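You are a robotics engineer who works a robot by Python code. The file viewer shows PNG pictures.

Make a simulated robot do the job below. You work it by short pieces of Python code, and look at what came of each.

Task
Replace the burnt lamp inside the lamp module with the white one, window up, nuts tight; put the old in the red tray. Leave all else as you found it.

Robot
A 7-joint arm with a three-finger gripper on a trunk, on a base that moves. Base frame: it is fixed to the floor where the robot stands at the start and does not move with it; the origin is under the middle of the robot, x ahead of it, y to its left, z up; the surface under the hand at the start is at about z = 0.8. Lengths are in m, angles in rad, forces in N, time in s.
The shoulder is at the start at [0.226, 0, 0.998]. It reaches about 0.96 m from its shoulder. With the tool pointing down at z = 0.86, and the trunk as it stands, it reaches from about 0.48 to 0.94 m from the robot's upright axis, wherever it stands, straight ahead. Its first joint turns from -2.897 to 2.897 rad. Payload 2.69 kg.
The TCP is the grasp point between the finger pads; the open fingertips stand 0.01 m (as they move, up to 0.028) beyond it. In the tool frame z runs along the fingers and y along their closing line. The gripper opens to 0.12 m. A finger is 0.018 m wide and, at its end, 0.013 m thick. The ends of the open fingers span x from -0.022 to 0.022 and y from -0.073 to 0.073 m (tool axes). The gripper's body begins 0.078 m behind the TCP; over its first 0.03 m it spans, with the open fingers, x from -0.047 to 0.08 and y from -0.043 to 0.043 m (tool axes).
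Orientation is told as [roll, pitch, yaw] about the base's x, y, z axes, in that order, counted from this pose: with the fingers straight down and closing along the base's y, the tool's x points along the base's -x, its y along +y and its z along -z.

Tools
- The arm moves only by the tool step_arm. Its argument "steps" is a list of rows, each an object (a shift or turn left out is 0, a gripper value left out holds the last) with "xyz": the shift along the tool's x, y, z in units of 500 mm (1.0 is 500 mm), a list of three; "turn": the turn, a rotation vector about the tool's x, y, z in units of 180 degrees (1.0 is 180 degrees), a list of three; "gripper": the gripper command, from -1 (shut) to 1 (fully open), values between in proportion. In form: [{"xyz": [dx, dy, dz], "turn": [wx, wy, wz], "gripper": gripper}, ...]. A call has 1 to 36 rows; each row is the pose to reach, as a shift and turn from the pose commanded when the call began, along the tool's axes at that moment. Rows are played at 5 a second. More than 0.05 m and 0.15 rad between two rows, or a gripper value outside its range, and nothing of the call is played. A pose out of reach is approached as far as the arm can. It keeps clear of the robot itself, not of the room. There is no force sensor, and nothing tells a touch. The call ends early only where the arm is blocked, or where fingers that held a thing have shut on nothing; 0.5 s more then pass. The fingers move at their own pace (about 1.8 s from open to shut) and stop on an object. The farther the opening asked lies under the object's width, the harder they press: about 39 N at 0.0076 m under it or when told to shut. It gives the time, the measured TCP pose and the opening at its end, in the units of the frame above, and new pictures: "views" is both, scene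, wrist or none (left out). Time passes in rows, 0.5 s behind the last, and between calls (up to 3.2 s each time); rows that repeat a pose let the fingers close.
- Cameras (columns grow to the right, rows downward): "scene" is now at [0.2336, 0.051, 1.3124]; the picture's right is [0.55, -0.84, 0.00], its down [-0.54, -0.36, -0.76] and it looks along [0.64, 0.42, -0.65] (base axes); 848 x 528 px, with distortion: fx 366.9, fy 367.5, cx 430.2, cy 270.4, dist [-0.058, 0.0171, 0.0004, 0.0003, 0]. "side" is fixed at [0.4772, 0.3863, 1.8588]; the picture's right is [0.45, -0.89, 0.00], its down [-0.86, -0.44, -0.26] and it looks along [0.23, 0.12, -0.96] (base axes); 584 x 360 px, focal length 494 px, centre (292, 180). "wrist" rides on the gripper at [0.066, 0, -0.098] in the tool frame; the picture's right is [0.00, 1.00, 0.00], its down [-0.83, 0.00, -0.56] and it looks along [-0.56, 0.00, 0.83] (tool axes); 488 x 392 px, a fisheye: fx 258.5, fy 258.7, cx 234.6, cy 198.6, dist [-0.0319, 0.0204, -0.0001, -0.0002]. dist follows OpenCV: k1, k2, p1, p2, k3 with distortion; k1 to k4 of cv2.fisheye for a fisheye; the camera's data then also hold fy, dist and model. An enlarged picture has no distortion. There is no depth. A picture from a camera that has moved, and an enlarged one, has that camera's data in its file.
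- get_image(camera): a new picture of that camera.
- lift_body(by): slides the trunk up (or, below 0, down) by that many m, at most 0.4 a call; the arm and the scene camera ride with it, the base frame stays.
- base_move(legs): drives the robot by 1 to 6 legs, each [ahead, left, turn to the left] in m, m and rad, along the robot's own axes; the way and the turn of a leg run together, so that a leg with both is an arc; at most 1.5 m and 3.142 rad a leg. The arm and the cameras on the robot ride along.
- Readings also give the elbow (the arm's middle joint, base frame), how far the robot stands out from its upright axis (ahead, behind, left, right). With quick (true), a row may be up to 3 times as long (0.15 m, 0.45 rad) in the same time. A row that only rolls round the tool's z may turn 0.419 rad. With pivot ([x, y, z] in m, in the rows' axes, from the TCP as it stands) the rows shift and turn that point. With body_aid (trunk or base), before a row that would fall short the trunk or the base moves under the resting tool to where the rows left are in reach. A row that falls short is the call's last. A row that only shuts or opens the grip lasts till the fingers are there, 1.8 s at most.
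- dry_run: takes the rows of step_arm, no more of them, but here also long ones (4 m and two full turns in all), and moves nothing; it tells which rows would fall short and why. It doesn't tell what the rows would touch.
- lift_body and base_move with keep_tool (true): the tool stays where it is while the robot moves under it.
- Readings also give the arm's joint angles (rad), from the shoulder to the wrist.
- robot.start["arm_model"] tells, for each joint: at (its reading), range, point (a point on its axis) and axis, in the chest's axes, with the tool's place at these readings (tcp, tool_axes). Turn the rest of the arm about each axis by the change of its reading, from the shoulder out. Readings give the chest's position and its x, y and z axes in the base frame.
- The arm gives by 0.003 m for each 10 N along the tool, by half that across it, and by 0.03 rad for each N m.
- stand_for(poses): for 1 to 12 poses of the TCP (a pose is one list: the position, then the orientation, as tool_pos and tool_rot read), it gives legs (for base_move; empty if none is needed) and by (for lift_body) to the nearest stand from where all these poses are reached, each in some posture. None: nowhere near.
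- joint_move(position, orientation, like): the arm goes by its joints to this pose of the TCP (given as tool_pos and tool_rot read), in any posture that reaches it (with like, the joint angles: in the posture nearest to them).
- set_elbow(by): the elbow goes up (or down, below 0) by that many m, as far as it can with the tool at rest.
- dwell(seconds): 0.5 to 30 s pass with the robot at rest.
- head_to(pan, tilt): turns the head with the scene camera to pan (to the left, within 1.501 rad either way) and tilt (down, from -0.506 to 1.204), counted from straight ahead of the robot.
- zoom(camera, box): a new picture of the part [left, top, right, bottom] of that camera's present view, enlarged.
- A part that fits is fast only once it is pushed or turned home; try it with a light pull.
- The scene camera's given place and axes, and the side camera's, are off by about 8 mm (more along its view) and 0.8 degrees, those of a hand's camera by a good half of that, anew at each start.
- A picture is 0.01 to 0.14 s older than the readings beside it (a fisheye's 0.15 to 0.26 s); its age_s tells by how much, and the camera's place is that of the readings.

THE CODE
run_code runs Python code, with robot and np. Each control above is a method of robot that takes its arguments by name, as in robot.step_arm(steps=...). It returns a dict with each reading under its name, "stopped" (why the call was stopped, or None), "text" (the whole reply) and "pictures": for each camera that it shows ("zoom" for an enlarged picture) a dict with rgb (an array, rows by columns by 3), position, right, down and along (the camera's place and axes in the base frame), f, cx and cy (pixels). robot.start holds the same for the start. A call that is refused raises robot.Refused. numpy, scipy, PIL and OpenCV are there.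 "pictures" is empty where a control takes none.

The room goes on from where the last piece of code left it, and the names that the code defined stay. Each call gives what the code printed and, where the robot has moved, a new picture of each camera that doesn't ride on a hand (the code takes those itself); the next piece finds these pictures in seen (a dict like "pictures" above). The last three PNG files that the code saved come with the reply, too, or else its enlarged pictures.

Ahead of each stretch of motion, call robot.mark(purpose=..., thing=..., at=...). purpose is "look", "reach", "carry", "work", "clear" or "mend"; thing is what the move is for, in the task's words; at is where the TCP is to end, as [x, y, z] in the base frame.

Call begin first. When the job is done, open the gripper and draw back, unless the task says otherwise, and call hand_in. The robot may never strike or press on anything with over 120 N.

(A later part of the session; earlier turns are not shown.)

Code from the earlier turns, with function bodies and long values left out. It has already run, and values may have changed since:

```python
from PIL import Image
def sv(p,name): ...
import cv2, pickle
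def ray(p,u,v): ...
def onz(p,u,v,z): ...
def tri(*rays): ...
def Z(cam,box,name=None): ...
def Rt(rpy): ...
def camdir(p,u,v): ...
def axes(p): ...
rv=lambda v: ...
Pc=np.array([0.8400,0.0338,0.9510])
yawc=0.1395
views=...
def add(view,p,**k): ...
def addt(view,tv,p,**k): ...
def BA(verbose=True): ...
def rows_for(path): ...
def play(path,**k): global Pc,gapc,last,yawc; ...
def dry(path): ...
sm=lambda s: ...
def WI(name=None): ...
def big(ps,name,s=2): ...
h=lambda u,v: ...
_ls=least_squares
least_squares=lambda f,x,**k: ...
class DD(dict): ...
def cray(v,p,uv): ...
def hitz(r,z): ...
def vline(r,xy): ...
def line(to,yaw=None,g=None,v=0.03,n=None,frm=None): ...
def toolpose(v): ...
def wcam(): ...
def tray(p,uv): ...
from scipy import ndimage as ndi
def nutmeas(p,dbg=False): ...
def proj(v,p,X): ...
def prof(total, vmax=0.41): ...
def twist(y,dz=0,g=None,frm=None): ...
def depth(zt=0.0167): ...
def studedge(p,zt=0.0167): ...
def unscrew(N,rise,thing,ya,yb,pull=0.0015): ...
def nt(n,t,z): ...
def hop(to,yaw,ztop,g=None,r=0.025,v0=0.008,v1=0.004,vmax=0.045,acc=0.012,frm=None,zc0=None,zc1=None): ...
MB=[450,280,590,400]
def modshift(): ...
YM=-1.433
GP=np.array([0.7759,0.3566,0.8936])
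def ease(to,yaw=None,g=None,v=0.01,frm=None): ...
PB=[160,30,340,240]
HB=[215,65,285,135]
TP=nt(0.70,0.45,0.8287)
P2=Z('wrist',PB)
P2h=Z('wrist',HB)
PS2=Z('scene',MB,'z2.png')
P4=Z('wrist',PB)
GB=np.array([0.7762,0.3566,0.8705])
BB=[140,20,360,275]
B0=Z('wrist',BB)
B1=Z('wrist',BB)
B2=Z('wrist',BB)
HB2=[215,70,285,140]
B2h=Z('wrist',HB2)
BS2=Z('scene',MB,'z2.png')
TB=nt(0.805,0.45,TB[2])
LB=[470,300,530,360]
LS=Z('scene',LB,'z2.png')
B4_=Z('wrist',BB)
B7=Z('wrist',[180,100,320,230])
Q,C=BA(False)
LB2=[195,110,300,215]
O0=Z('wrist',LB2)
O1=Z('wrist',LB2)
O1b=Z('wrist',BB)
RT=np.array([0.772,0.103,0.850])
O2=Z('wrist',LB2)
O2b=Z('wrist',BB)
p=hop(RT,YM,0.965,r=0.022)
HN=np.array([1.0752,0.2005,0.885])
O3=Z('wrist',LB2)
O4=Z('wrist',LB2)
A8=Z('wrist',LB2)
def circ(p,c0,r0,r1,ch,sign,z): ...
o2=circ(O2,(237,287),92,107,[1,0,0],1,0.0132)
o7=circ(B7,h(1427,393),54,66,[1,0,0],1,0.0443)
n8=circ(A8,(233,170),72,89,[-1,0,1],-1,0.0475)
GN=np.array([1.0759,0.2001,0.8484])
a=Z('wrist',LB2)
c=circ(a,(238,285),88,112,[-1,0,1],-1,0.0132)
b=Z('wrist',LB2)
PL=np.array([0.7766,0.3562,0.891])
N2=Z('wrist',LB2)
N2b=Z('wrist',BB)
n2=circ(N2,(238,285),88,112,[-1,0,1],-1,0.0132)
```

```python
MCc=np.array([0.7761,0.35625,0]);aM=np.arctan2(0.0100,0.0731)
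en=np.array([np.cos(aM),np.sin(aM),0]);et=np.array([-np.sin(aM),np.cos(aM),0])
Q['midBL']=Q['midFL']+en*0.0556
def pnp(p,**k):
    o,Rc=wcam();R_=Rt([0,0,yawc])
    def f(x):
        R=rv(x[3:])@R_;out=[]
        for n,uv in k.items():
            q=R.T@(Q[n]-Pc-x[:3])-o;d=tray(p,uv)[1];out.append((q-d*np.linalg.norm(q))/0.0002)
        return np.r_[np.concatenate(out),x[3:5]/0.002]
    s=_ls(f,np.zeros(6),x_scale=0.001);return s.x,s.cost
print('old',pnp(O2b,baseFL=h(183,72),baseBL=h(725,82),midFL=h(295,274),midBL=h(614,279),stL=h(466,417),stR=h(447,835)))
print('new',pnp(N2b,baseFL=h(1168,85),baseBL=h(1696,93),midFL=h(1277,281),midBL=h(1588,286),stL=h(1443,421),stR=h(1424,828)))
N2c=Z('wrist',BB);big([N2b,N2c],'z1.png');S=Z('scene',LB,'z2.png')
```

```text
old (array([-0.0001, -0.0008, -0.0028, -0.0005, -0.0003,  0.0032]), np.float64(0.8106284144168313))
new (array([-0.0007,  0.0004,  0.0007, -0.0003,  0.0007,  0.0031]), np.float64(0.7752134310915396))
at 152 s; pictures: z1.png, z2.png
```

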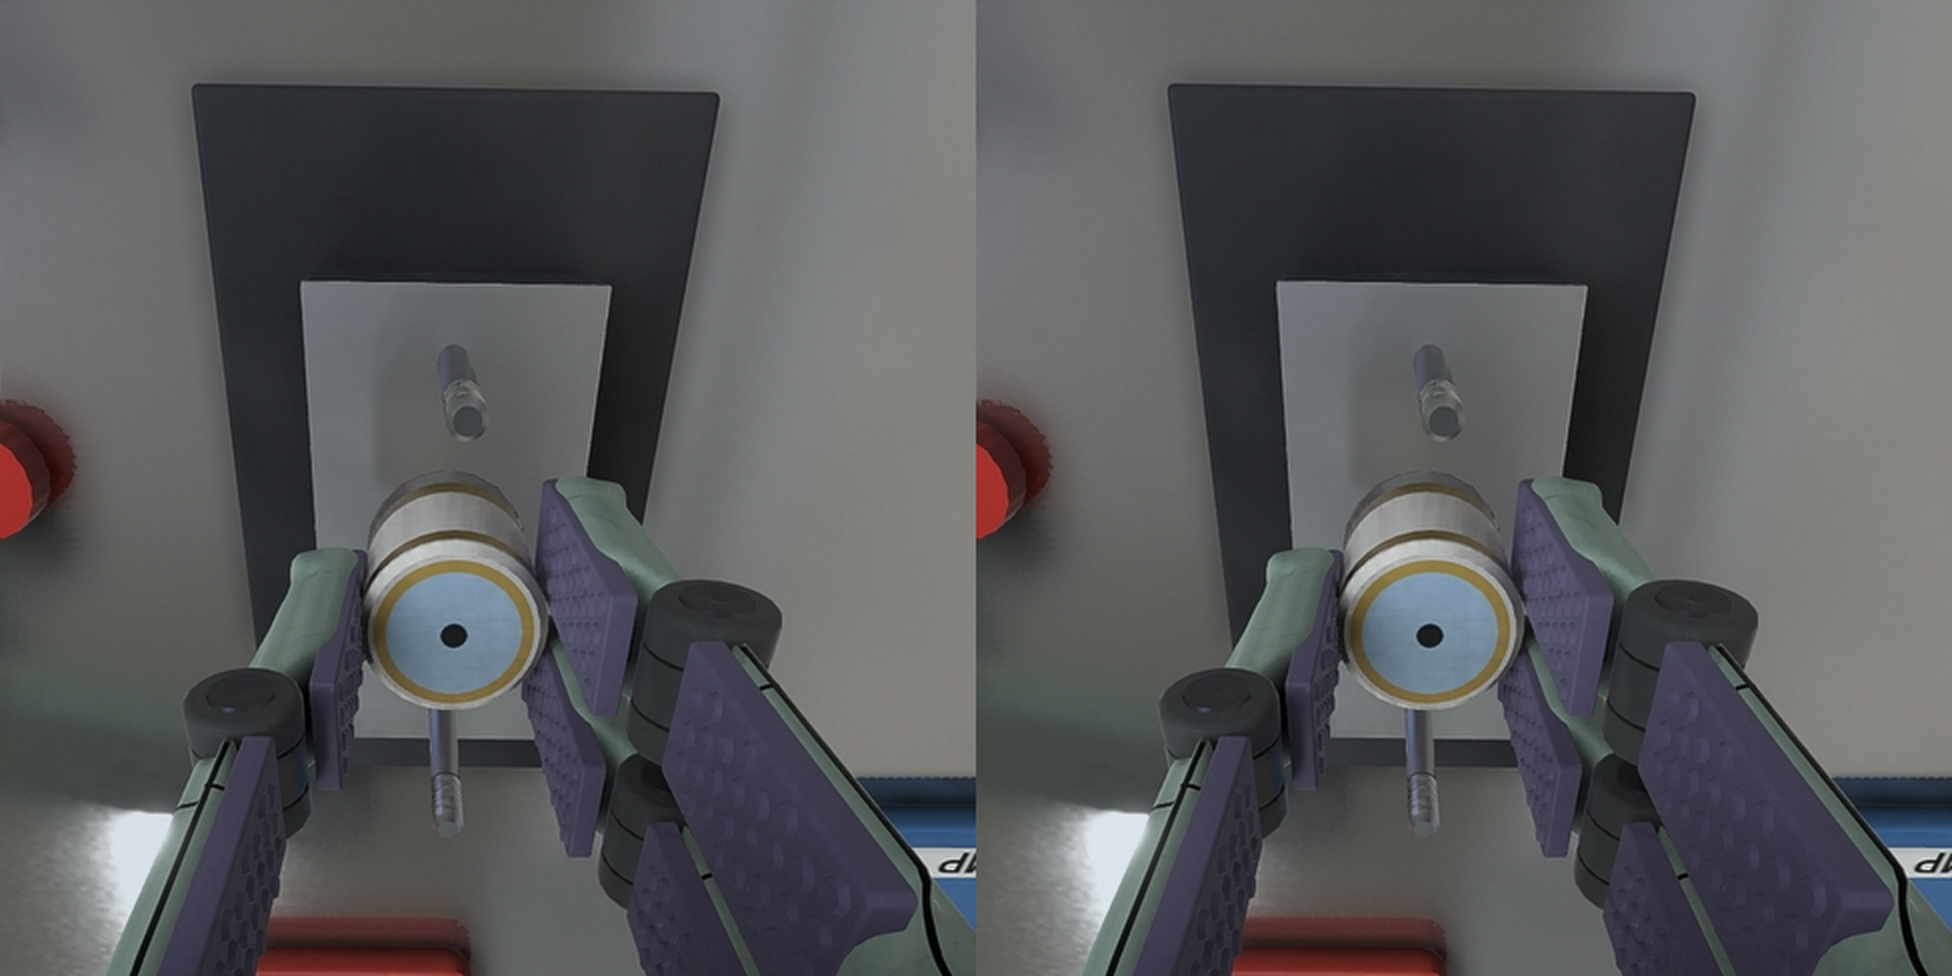

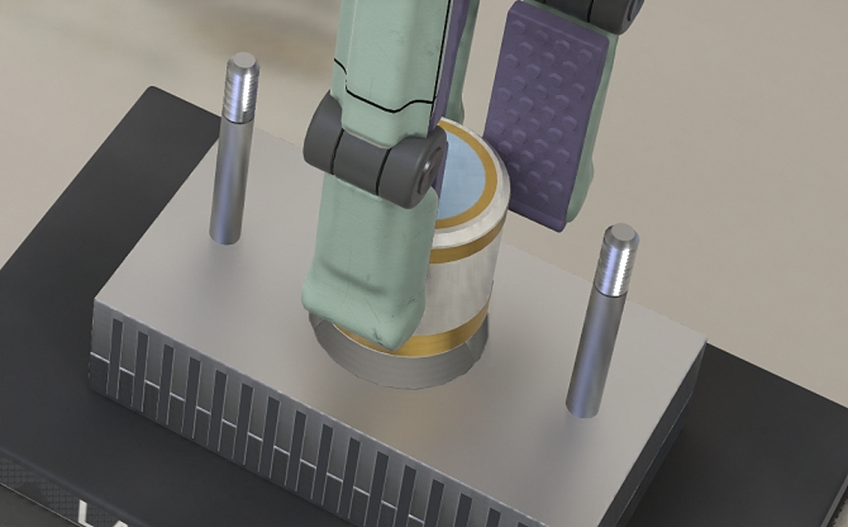

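```python
SL_=np.array([0.7768,0.3559,0.8686])
robot.mark(purpose='carry',thing='white lamp',at=SL_.tolist())
play(ease(SL_,v=0.006))
a=Z('wrist',LB2);c=circ(a,(238,285),88,112,[-1,0,1],-1,0.0132);print(c[0]*1000)
b=Z('wrist',BB);big([O1b,b],'z1.png');S=Z('scene',LB,'z2.png')
```

```text
t 153.4 cmd [0.7768 0.3559 0.8686] -1.433 err mm [-0.1  0.5 -0.1] rot [0.001, 0.002] 0.002 gap 0.0307 q [0.648, 1.866, -1.457, 2.054, -1.257, 1.529, -0.152] trunk 0.038
[-0.4009  0.0964 11.6267]
at 153 s; pictures: scene, side, z1.png, z2.png
```

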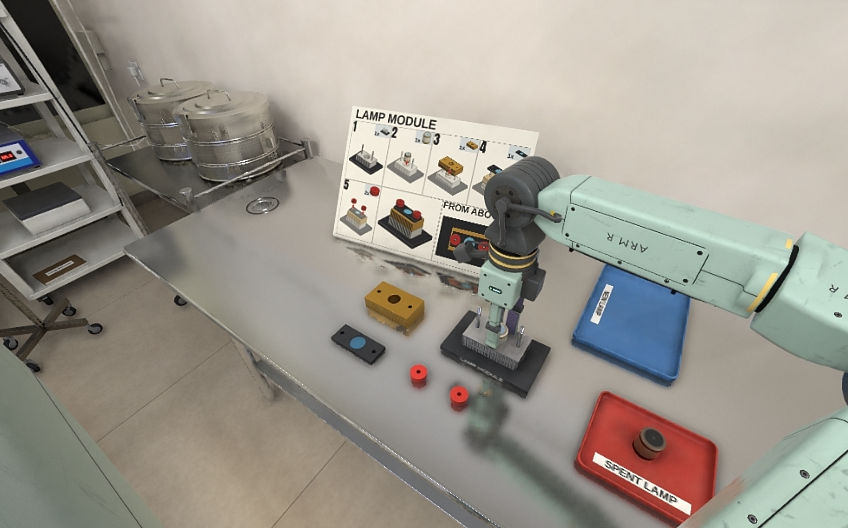

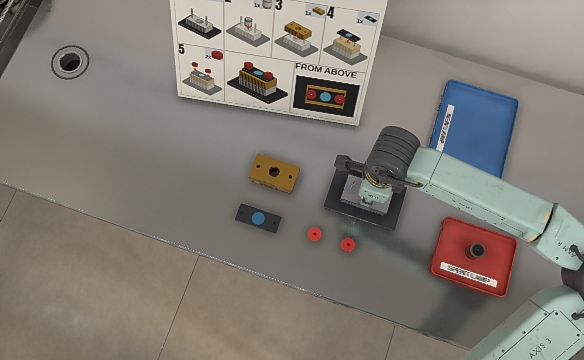

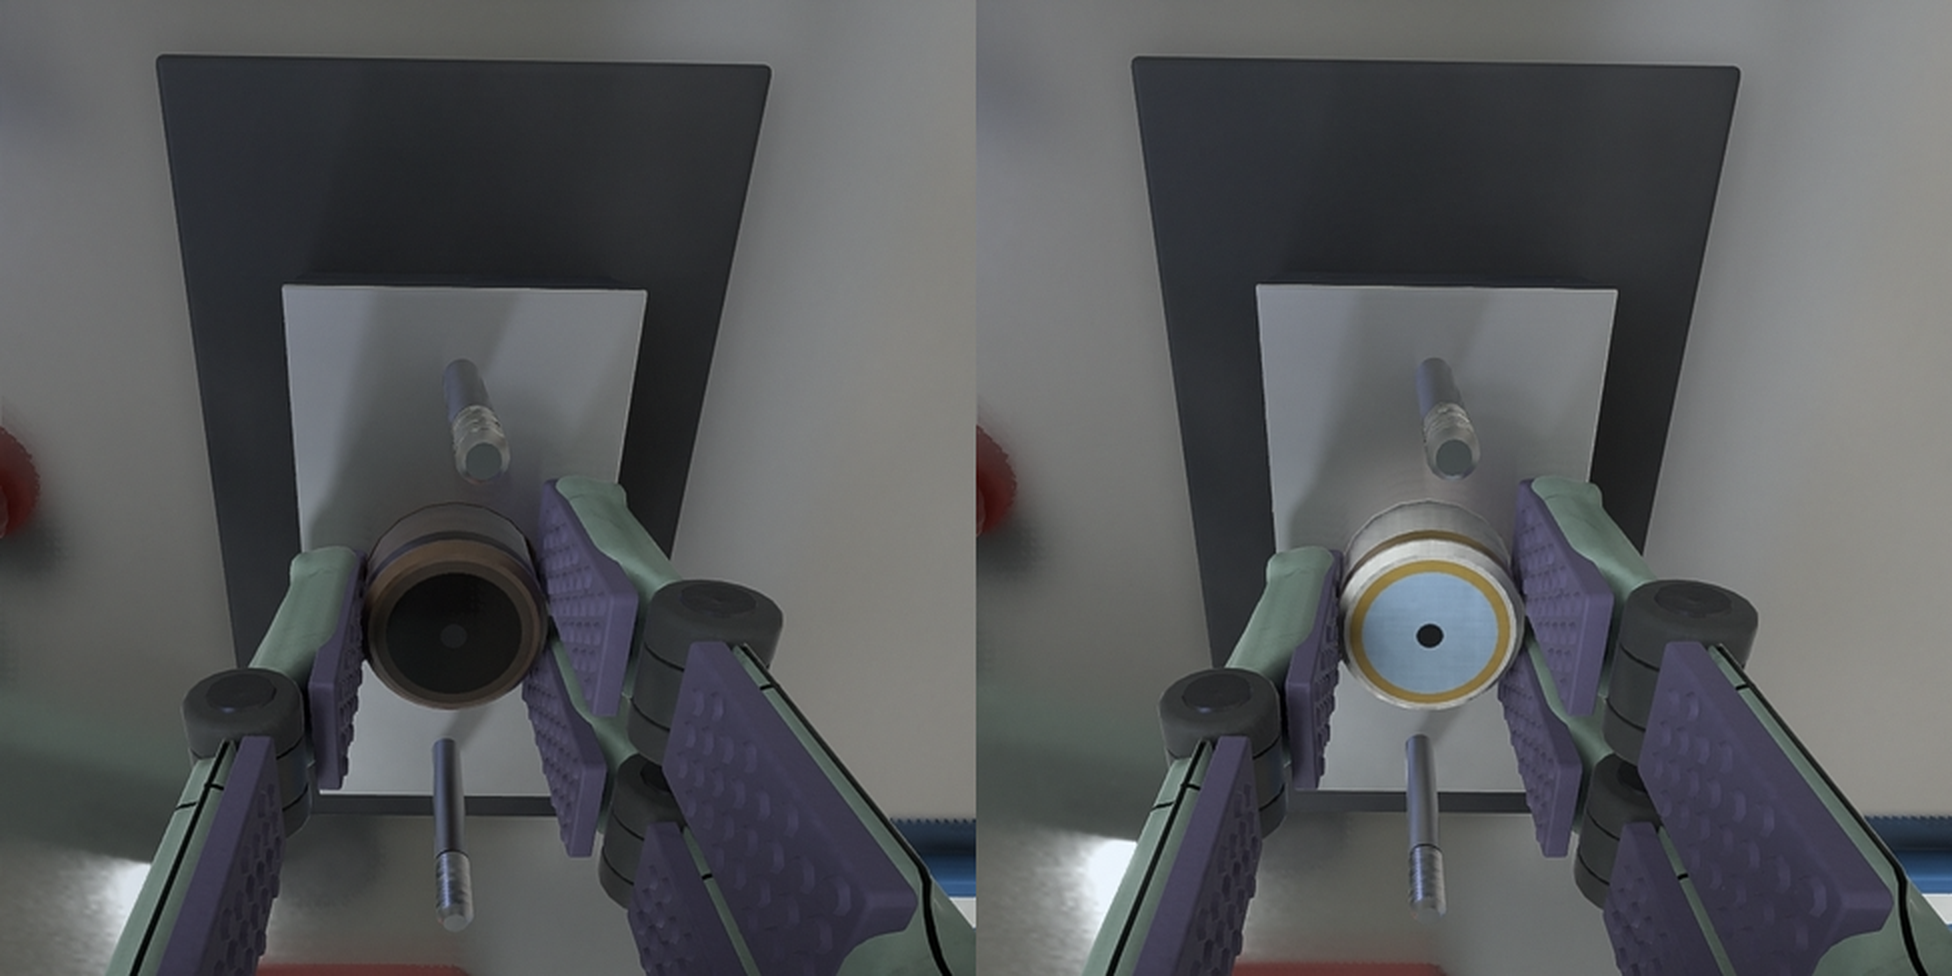

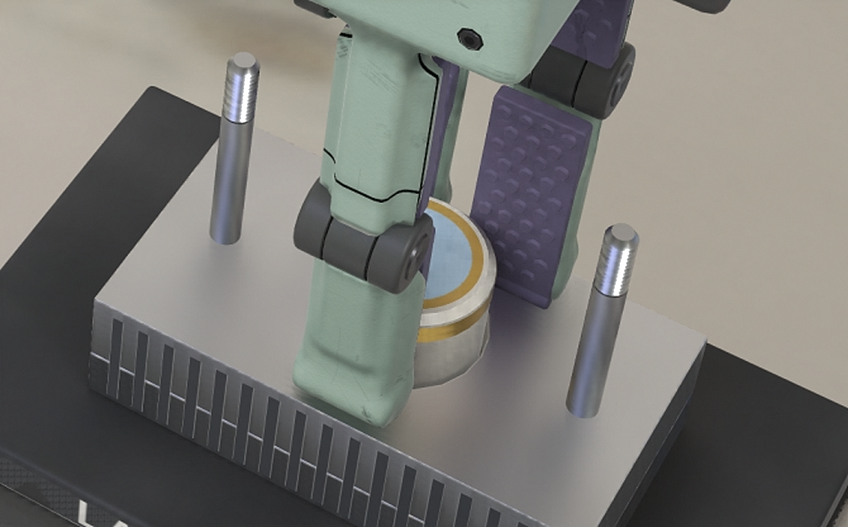

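```python
robot.mark(purpose='clear',thing='white lamp',at=SL_.tolist())
play([(Pc.copy(),yawc,0.046)])
robot.mark(purpose='reach',thing='brass block of the lamp module',at=TB.tolist())
play(hop(TB-[0,0,0.0004],YM,0.945,g=0.076,r=0.022))
a=Z('wrist',BB);LS2=Z('scene',LB);big([B4_,a],'z1.png',1);Image.fromarray(np.vstack([LS['rgb'],LS2['rgb']])).save('z2.png')
```

```text
t 154.2 cmd [0.7768 0.3559 0.8686] -1.433 err mm [-0.1  0.5 -0.1] rot [0.001, 0.002] 0.002 gap 0.0459 q [0.648, 1.866, -1.457, 2.054, -1.257, 1.529, -0.152] trunk 0.038
t 157.7 cmd [0.7343 0.5579 0.831 ] -1.433 err mm [-0.1 -1.2 -1. ] rot [0.001, 0.002] 0.002 gap 0.076 q [0.054, 1.805, -1.609, 1.684, -1.342, 1.506, 0.047] trunk 0.038
at 158 s; pictures: scene, side, z1.png, z2.png
```

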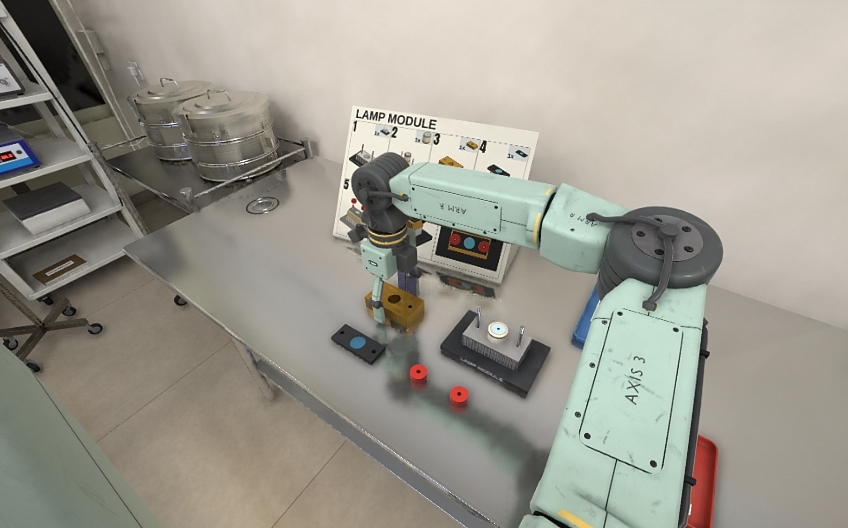

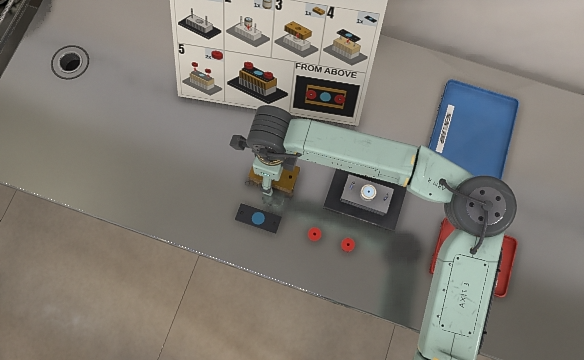

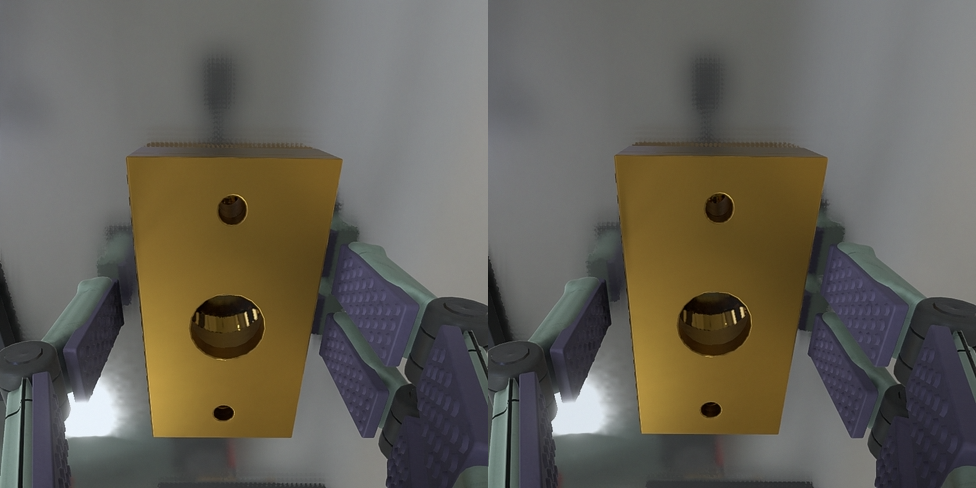

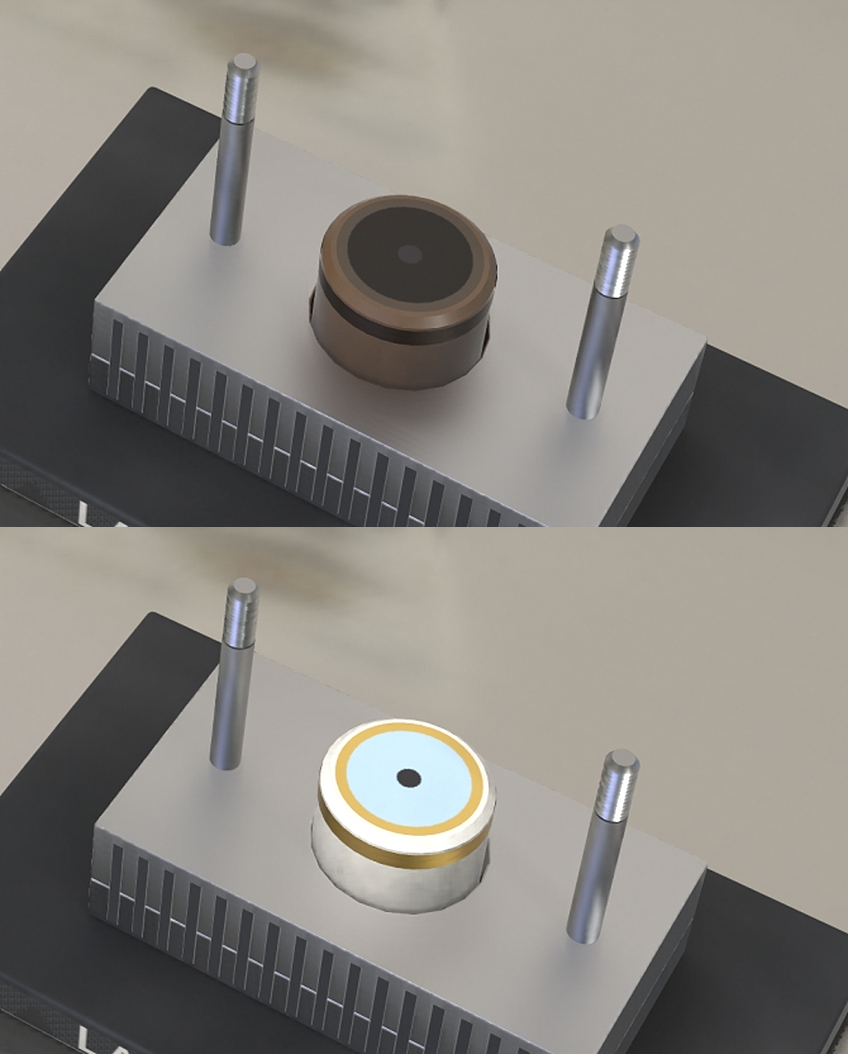

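```python
play([(Pc.copy(),YM,0.04)])
robot.mark(purpose='carry',thing='brass block of the lamp module',at=GB.tolist())
HBk=np.array([0.7765,0.3564,0.9225])
p=hop(HBk+[0,0,0.0005],YM,0.957,r=0.024)+[(HBk,YM,None)]
play(p)
B5_=Z('wrist',BB);B5h=Z('wrist',HB2);big([B2,B5_],'z1.png');big([B2h,B5h],'z3.png',1);S=Z('scene',MB);Image.fromarray(np.vstack([BS2['rgb'],S['rgb']])).save('z2.png')
```

```text
t 158.9 cmd [0.7343 0.5579 0.831 ] -1.433 err mm [-0.2 -1.1 -0.9] rot [-0.001, 0.002] 0.002 gap 0.0558 q [0.056, 1.805, -1.609, 1.682, -1.34, 1.506, 0.045] trunk 0.038
t 162.2 cmd [0.7765 0.3564 0.9225] -1.433 err mm [ 0.2 -0.7  0. ] rot [0.001, 0.002] 0.002 gap 0.0558 q [0.637, 1.866, -1.323, 1.997, -1.199, 1.662, -0.157] trunk 0.038
at 162 s; pictures: scene, side, z1.png, z3.png, z2.png
```

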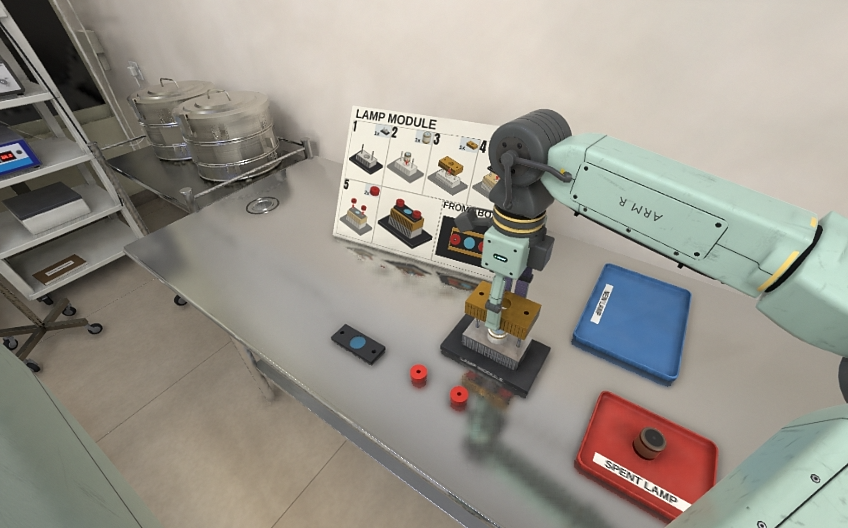

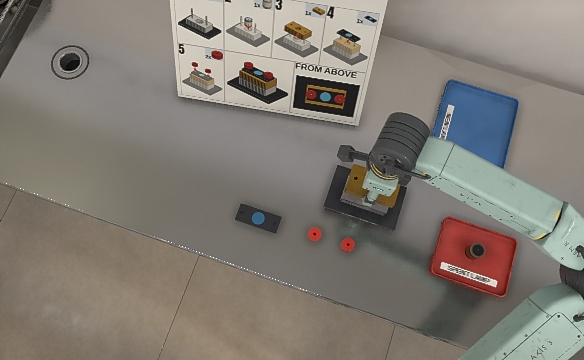

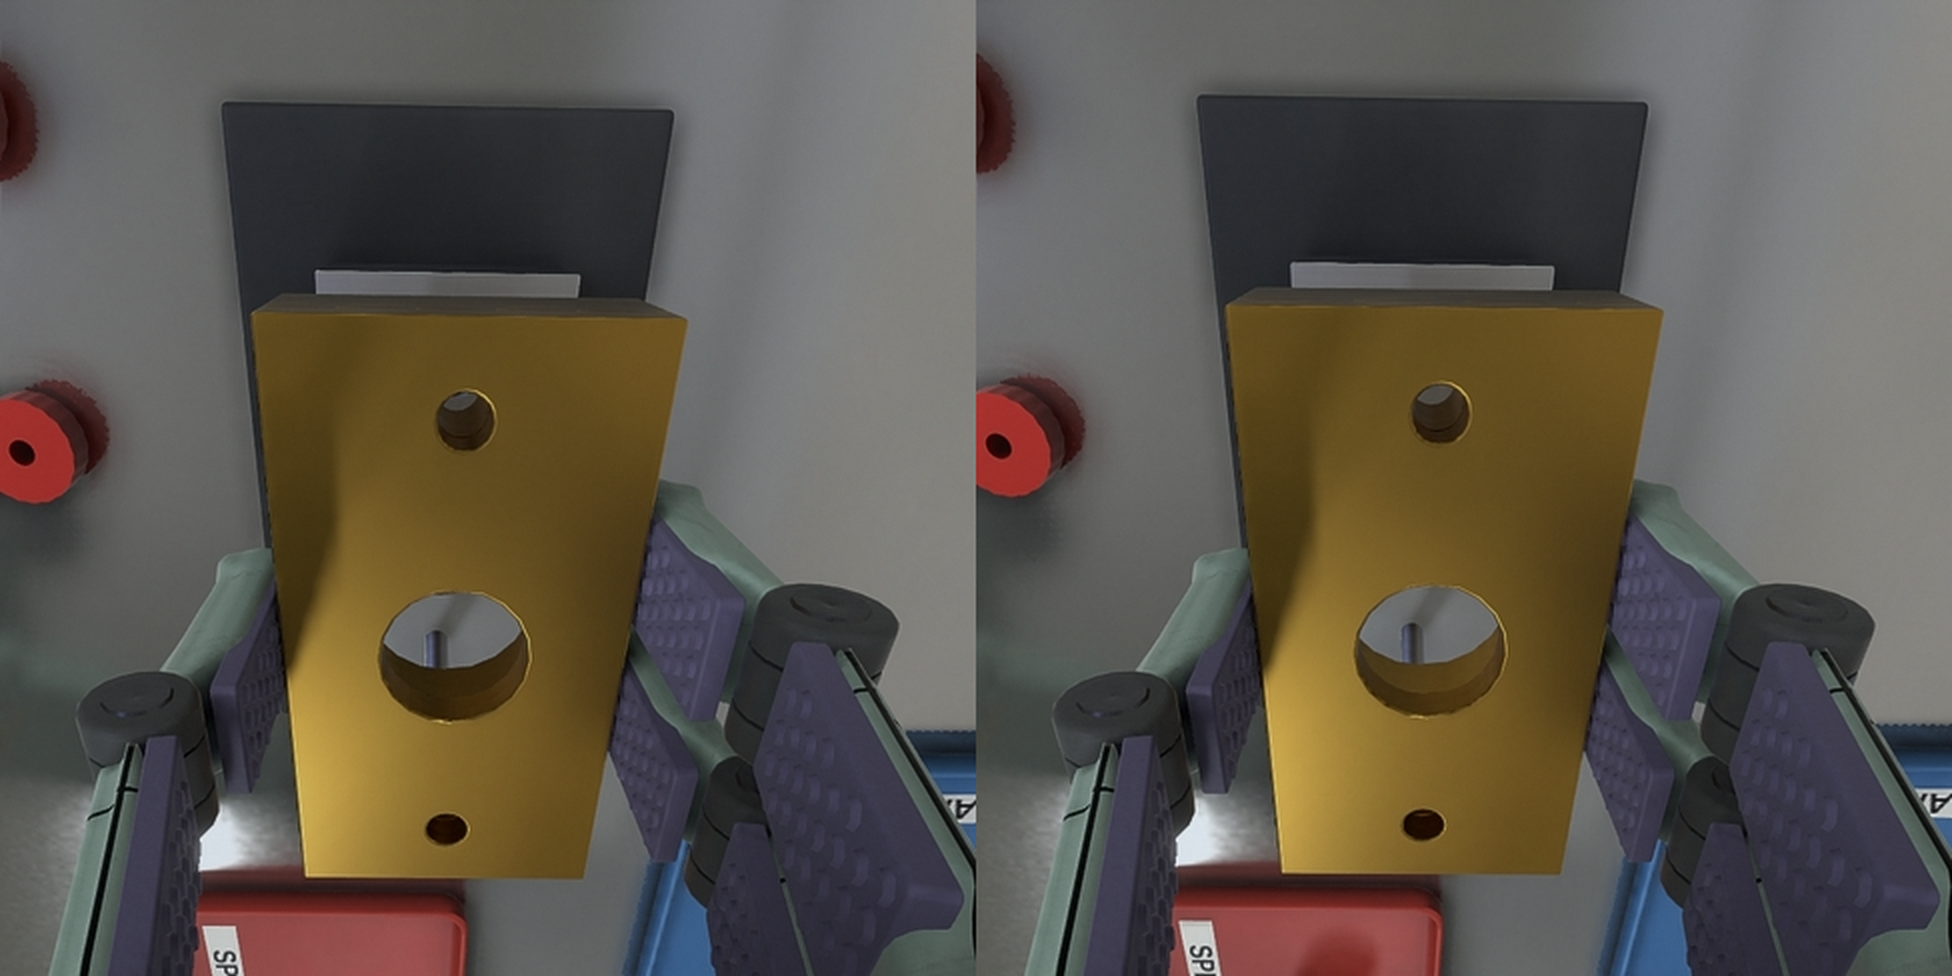

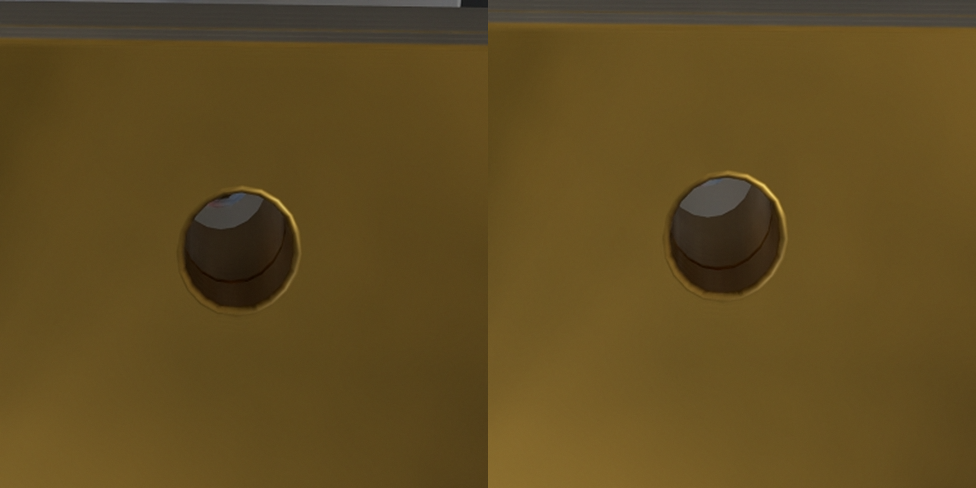

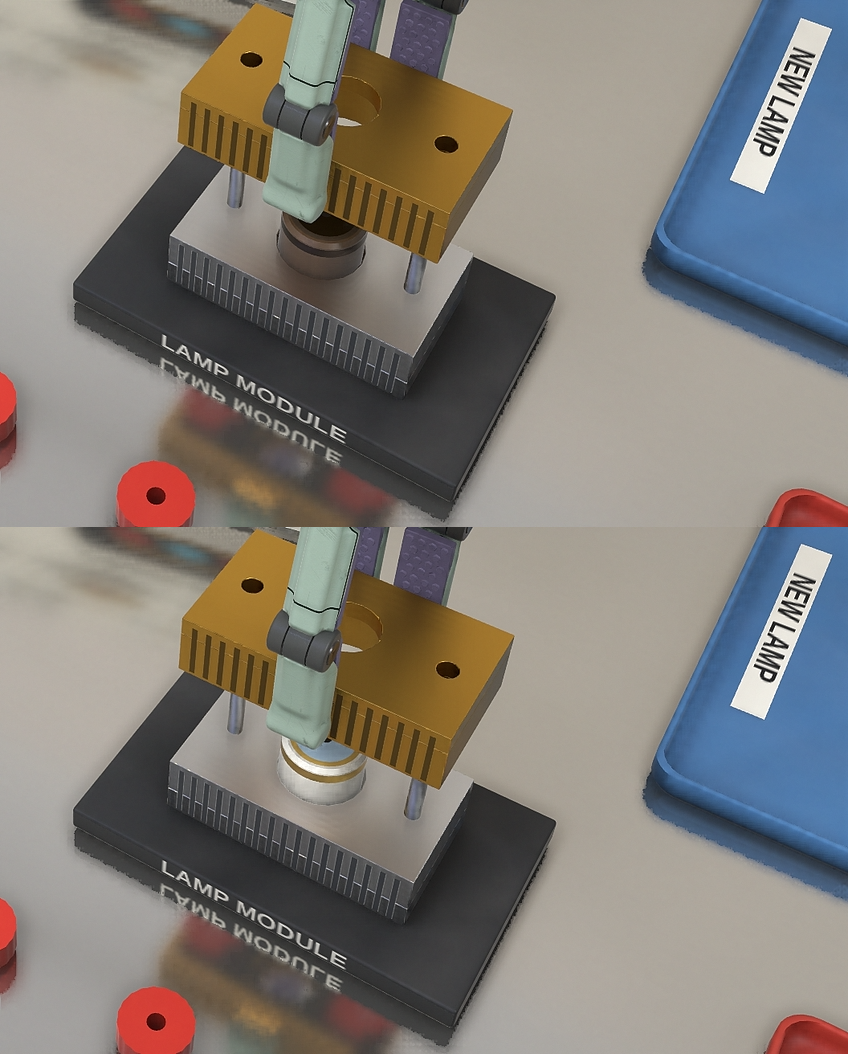

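```python
x,c=pnp(B5_,baseFL=h(1196,96),baseBL=h(1648,103),midFL=h(1290,262),midBL=h(1555,267));print(x,c)
R=rv(x[3:])@Rt([0,0,yawc]);p=Pc+x[:3]
for zt in (0.005,0.0055,0.006):
    a=hitz(tray(B5_,h(1440.5,412)),zt);b=hitz(tray(B5_,h(1423.5,825)),zt)
    print(zt,a,b,np.linalg.norm(a-b),(p+R@a-Q['stL'])[:2]*1000,(p+R@b-Q['stR'])[:2]*1000)
print(np.linalg.norm(Q['stL']-Q['stR']))
```

```text
[ 0.0002 -0.0009 -0.0012  0.     -0.0002  0.0027] 0.5698390808704711
0.005 [ 0.0377 -0.0001  0.005 ] [-0.0361 -0.0002  0.005 ] 0.07380905221463627 [0.2244 0.0818] [0.5156 0.0657]
0.0055 [ 0.0376 -0.0001  0.0055] [-0.0365 -0.0002  0.0055] 0.07414845534589233 [ 0.2709 -0.0184] [ 0.6093 -0.3707]
0.006 [ 0.0375 -0.0001  0.006 ] [-0.037  -0.0002  0.006 ] 0.0744878584771484 [ 0.3174 -0.1187] [ 0.7029 -0.8071]
0.07375332951731786
at 162 s; pictures: none, as the robot has not moved
```

```python
def shift(a,b,box,m=25):
    x0,y0,x1,y1=box;g=lambda p:cv2.cvtColor(p['rgb'],cv2.COLOR_RGB2GRAY)
    r=cv2.matchTemplate(g(b)[y0-m:y1+m,x0-m:x1+m],g(a)[y0:y1,x0:x1],cv2.TM_CCOEFF_NORMED);_,v,_,l=cv2.minMaxLoc(r);return l[0]-m,l[1]-m,round(v,2)
XY=[0.7762,0.3564]
r=play([(np.array([*XY,0.920]),YM,None)]+line([*XY,0.912],n=2,frm=([*XY,0.920],YM)))
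a=Z('wrist',BB);sh=shift(B5_,a,(160,395,285,445));print(sh)
if abs(r['tool_pos'][2]-Pc[2])<0.002 and abs(sh[0])+abs(sh[1])<=1:
    r=play(ease([*XY,0.8703],v=0.007))
b=Z('wrist',BB);big([B1,b],'z1.png');S=Z('scene',MB,'z2.png')
```

```text
t 163.1 cmd [0.7762 0.3564 0.912 ] -1.433 err mm [ 0.6 -0.2 -0.6] rot [0.001, 0.002] 0.002 gap 0.0558 q [0.637, 1.855, -1.342, 2.009, -1.216, 1.648, -0.152] trunk 0.038
(0, 0, 0.98)
t 164.9 cmd [0.7762 0.3564 0.8703] -1.433 err mm [ 0.4 -0.9  0.8] rot [-0.001, 0.002] 0.002 gap 0.0558 q [0.637, 1.808, -1.417, 2.053, -1.288, 1.592, -0.134] trunk 0.038
at 165 s; pictures: scene, side, z1.png, z2.png
```

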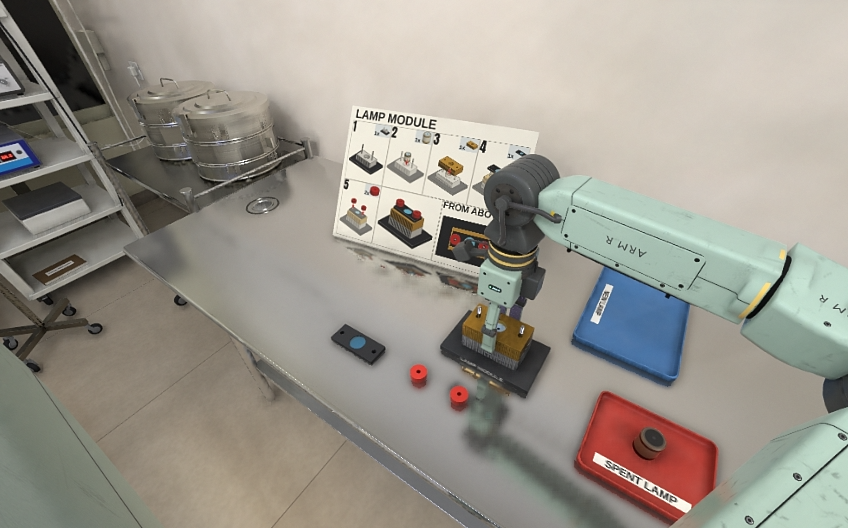

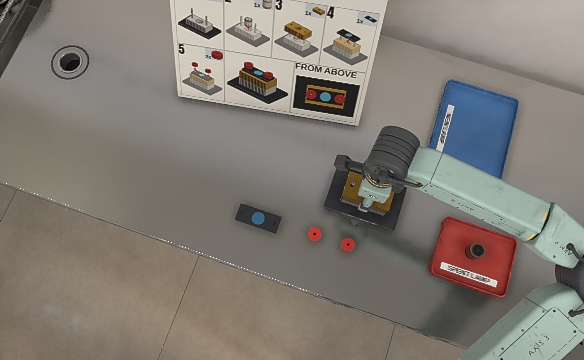

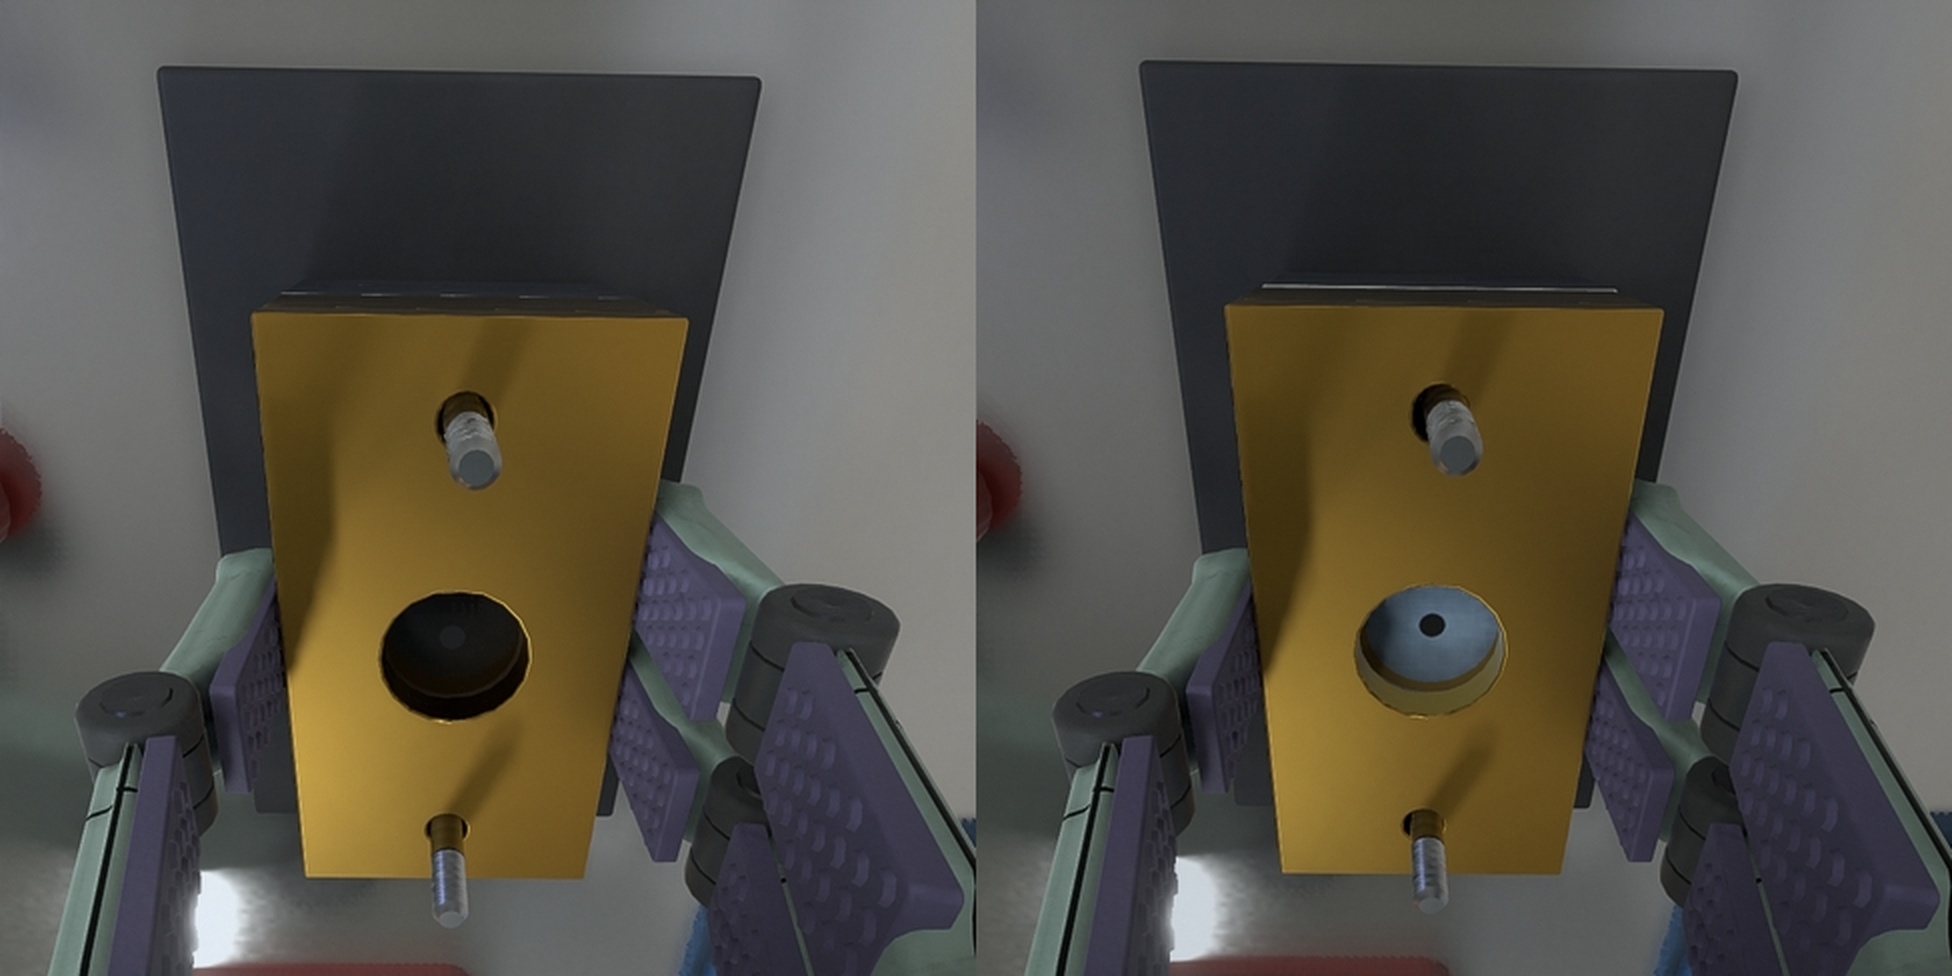

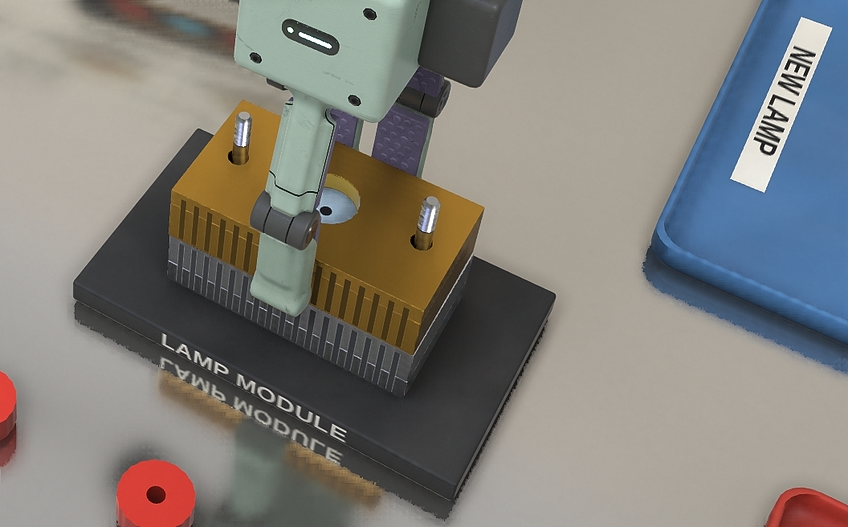

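```python
e=np.array([0.7765,0.3565,0.8690])
play([(e,YM,None)])
robot.mark(purpose='clear',thing='brass block of the lamp module',at=e.tolist())
play([(e,YM,0.074)])
b=Z('wrist',BB)
robot.mark(purpose='reach',thing='window plate of the lamp module',at=TP.tolist())
p=hop(TP+[0,0,0.0003],YM,0.945,r=0.022);k=int(np.argmax([x[2] for x,_,_ in p]));p=[(x,y,0.056 if i>=k else None) for i,(x,y,_) in enumerate(p)]
play(p)
a=Z('wrist',PB);big([P4,a],'z1.png',1);big([B0,b],'z3.png',1);S=Z('scene',MB,'z2.png')
```

```text
t 165.3 cmd [0.7765 0.3565 0.869 ] -1.433 err mm [ 0.1 -1.4  2.1] rot [-0.001, 0.002] 0.002 gap 0.0558 q [0.639, 1.808, -1.419, 2.053, -1.288, 1.59, -0.134] trunk 0.038
t 166.1 cmd [0.7765 0.3565 0.869 ] -1.433 err mm [-1.   0.6  0.5] rot [-0.001, 0.002] 0.002 gap 0.0735 q [0.639, 1.806, -1.422, 2.054, -1.292, 1.588, -0.134] trunk 0.038
t 169.9 cmd [0.6304 0.5433 0.829 ] -1.433 err mm [-1.6 -0.4  0.7] rot [0.001, 0.004] 0.002 gap 0.0556 q [0.024, 1.819, -1.569, 1.943, -1.339, 1.48, 0.337] trunk 0.038
at 170 s; pictures: scene, side, z1.png, z3.png, z2.png
```

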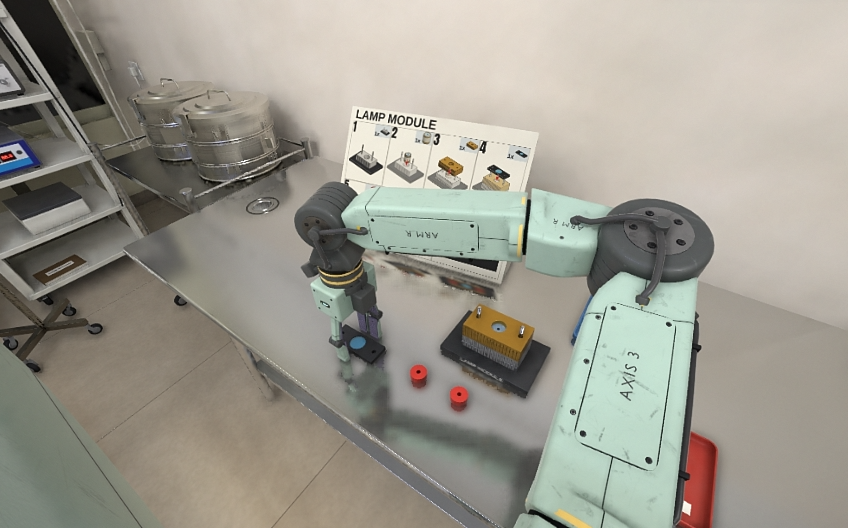

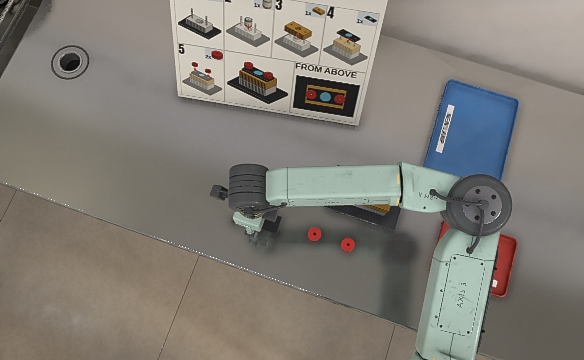

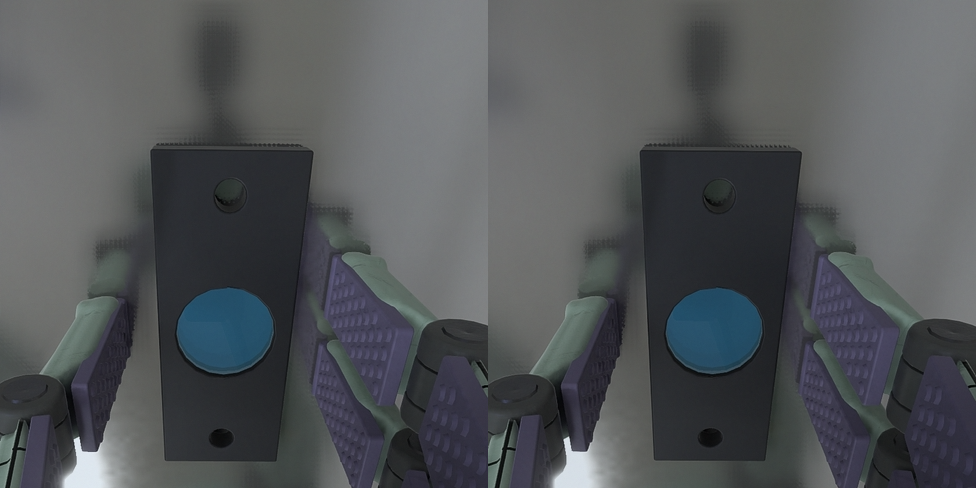

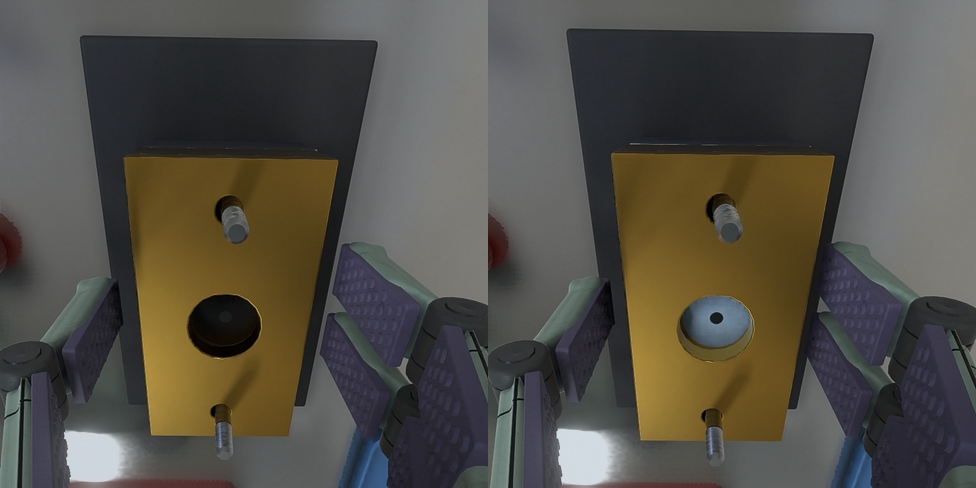

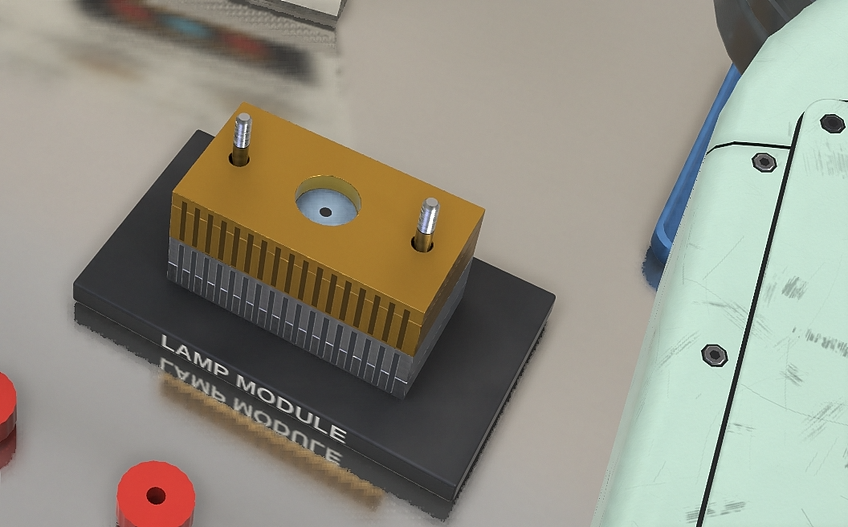

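```python
play([(Pc.copy(),YM,0.030)])
robot.mark(purpose='carry',thing='window plate of the lamp module',at=GP.tolist())
HPk=np.array([0.7765,0.3566,0.9195])
p=hop(HPk+[0,0,0.0005],YM,0.952,r=0.022)+[(HPk,YM,None)]
play(p)
P5=Z('wrist',PB);P5h=Z('wrist',HB);big([P2,P5],'z1.png');big([P2h,P5h],'z3.png',1);S=Z('scene',MB);Image.fromarray(np.vstack([PS2['rgb'],S['rgb']])).save('z2.png')
```

```text
t 171.2 cmd [0.6304 0.5433 0.829 ] -1.433 err mm [-1.6 -0.4  0.7] rot [0.001, 0.004] 0.002 gap 0.0378 q [0.024, 1.819, -1.569, 1.943, -1.339, 1.48, 0.337] trunk 0.038
t 174.7 cmd [0.7765 0.3566 0.9195] -1.433 err mm [-0.5 -1.7  0. ] rot [0.001, 0.004] 0.002 gap 0.0378 q [0.623, 1.796, -1.29, 2.002, -1.244, 1.721, -0.133] trunk 0.038
at 175 s; pictures: scene, side, z1.png, z3.png, z2.png
```

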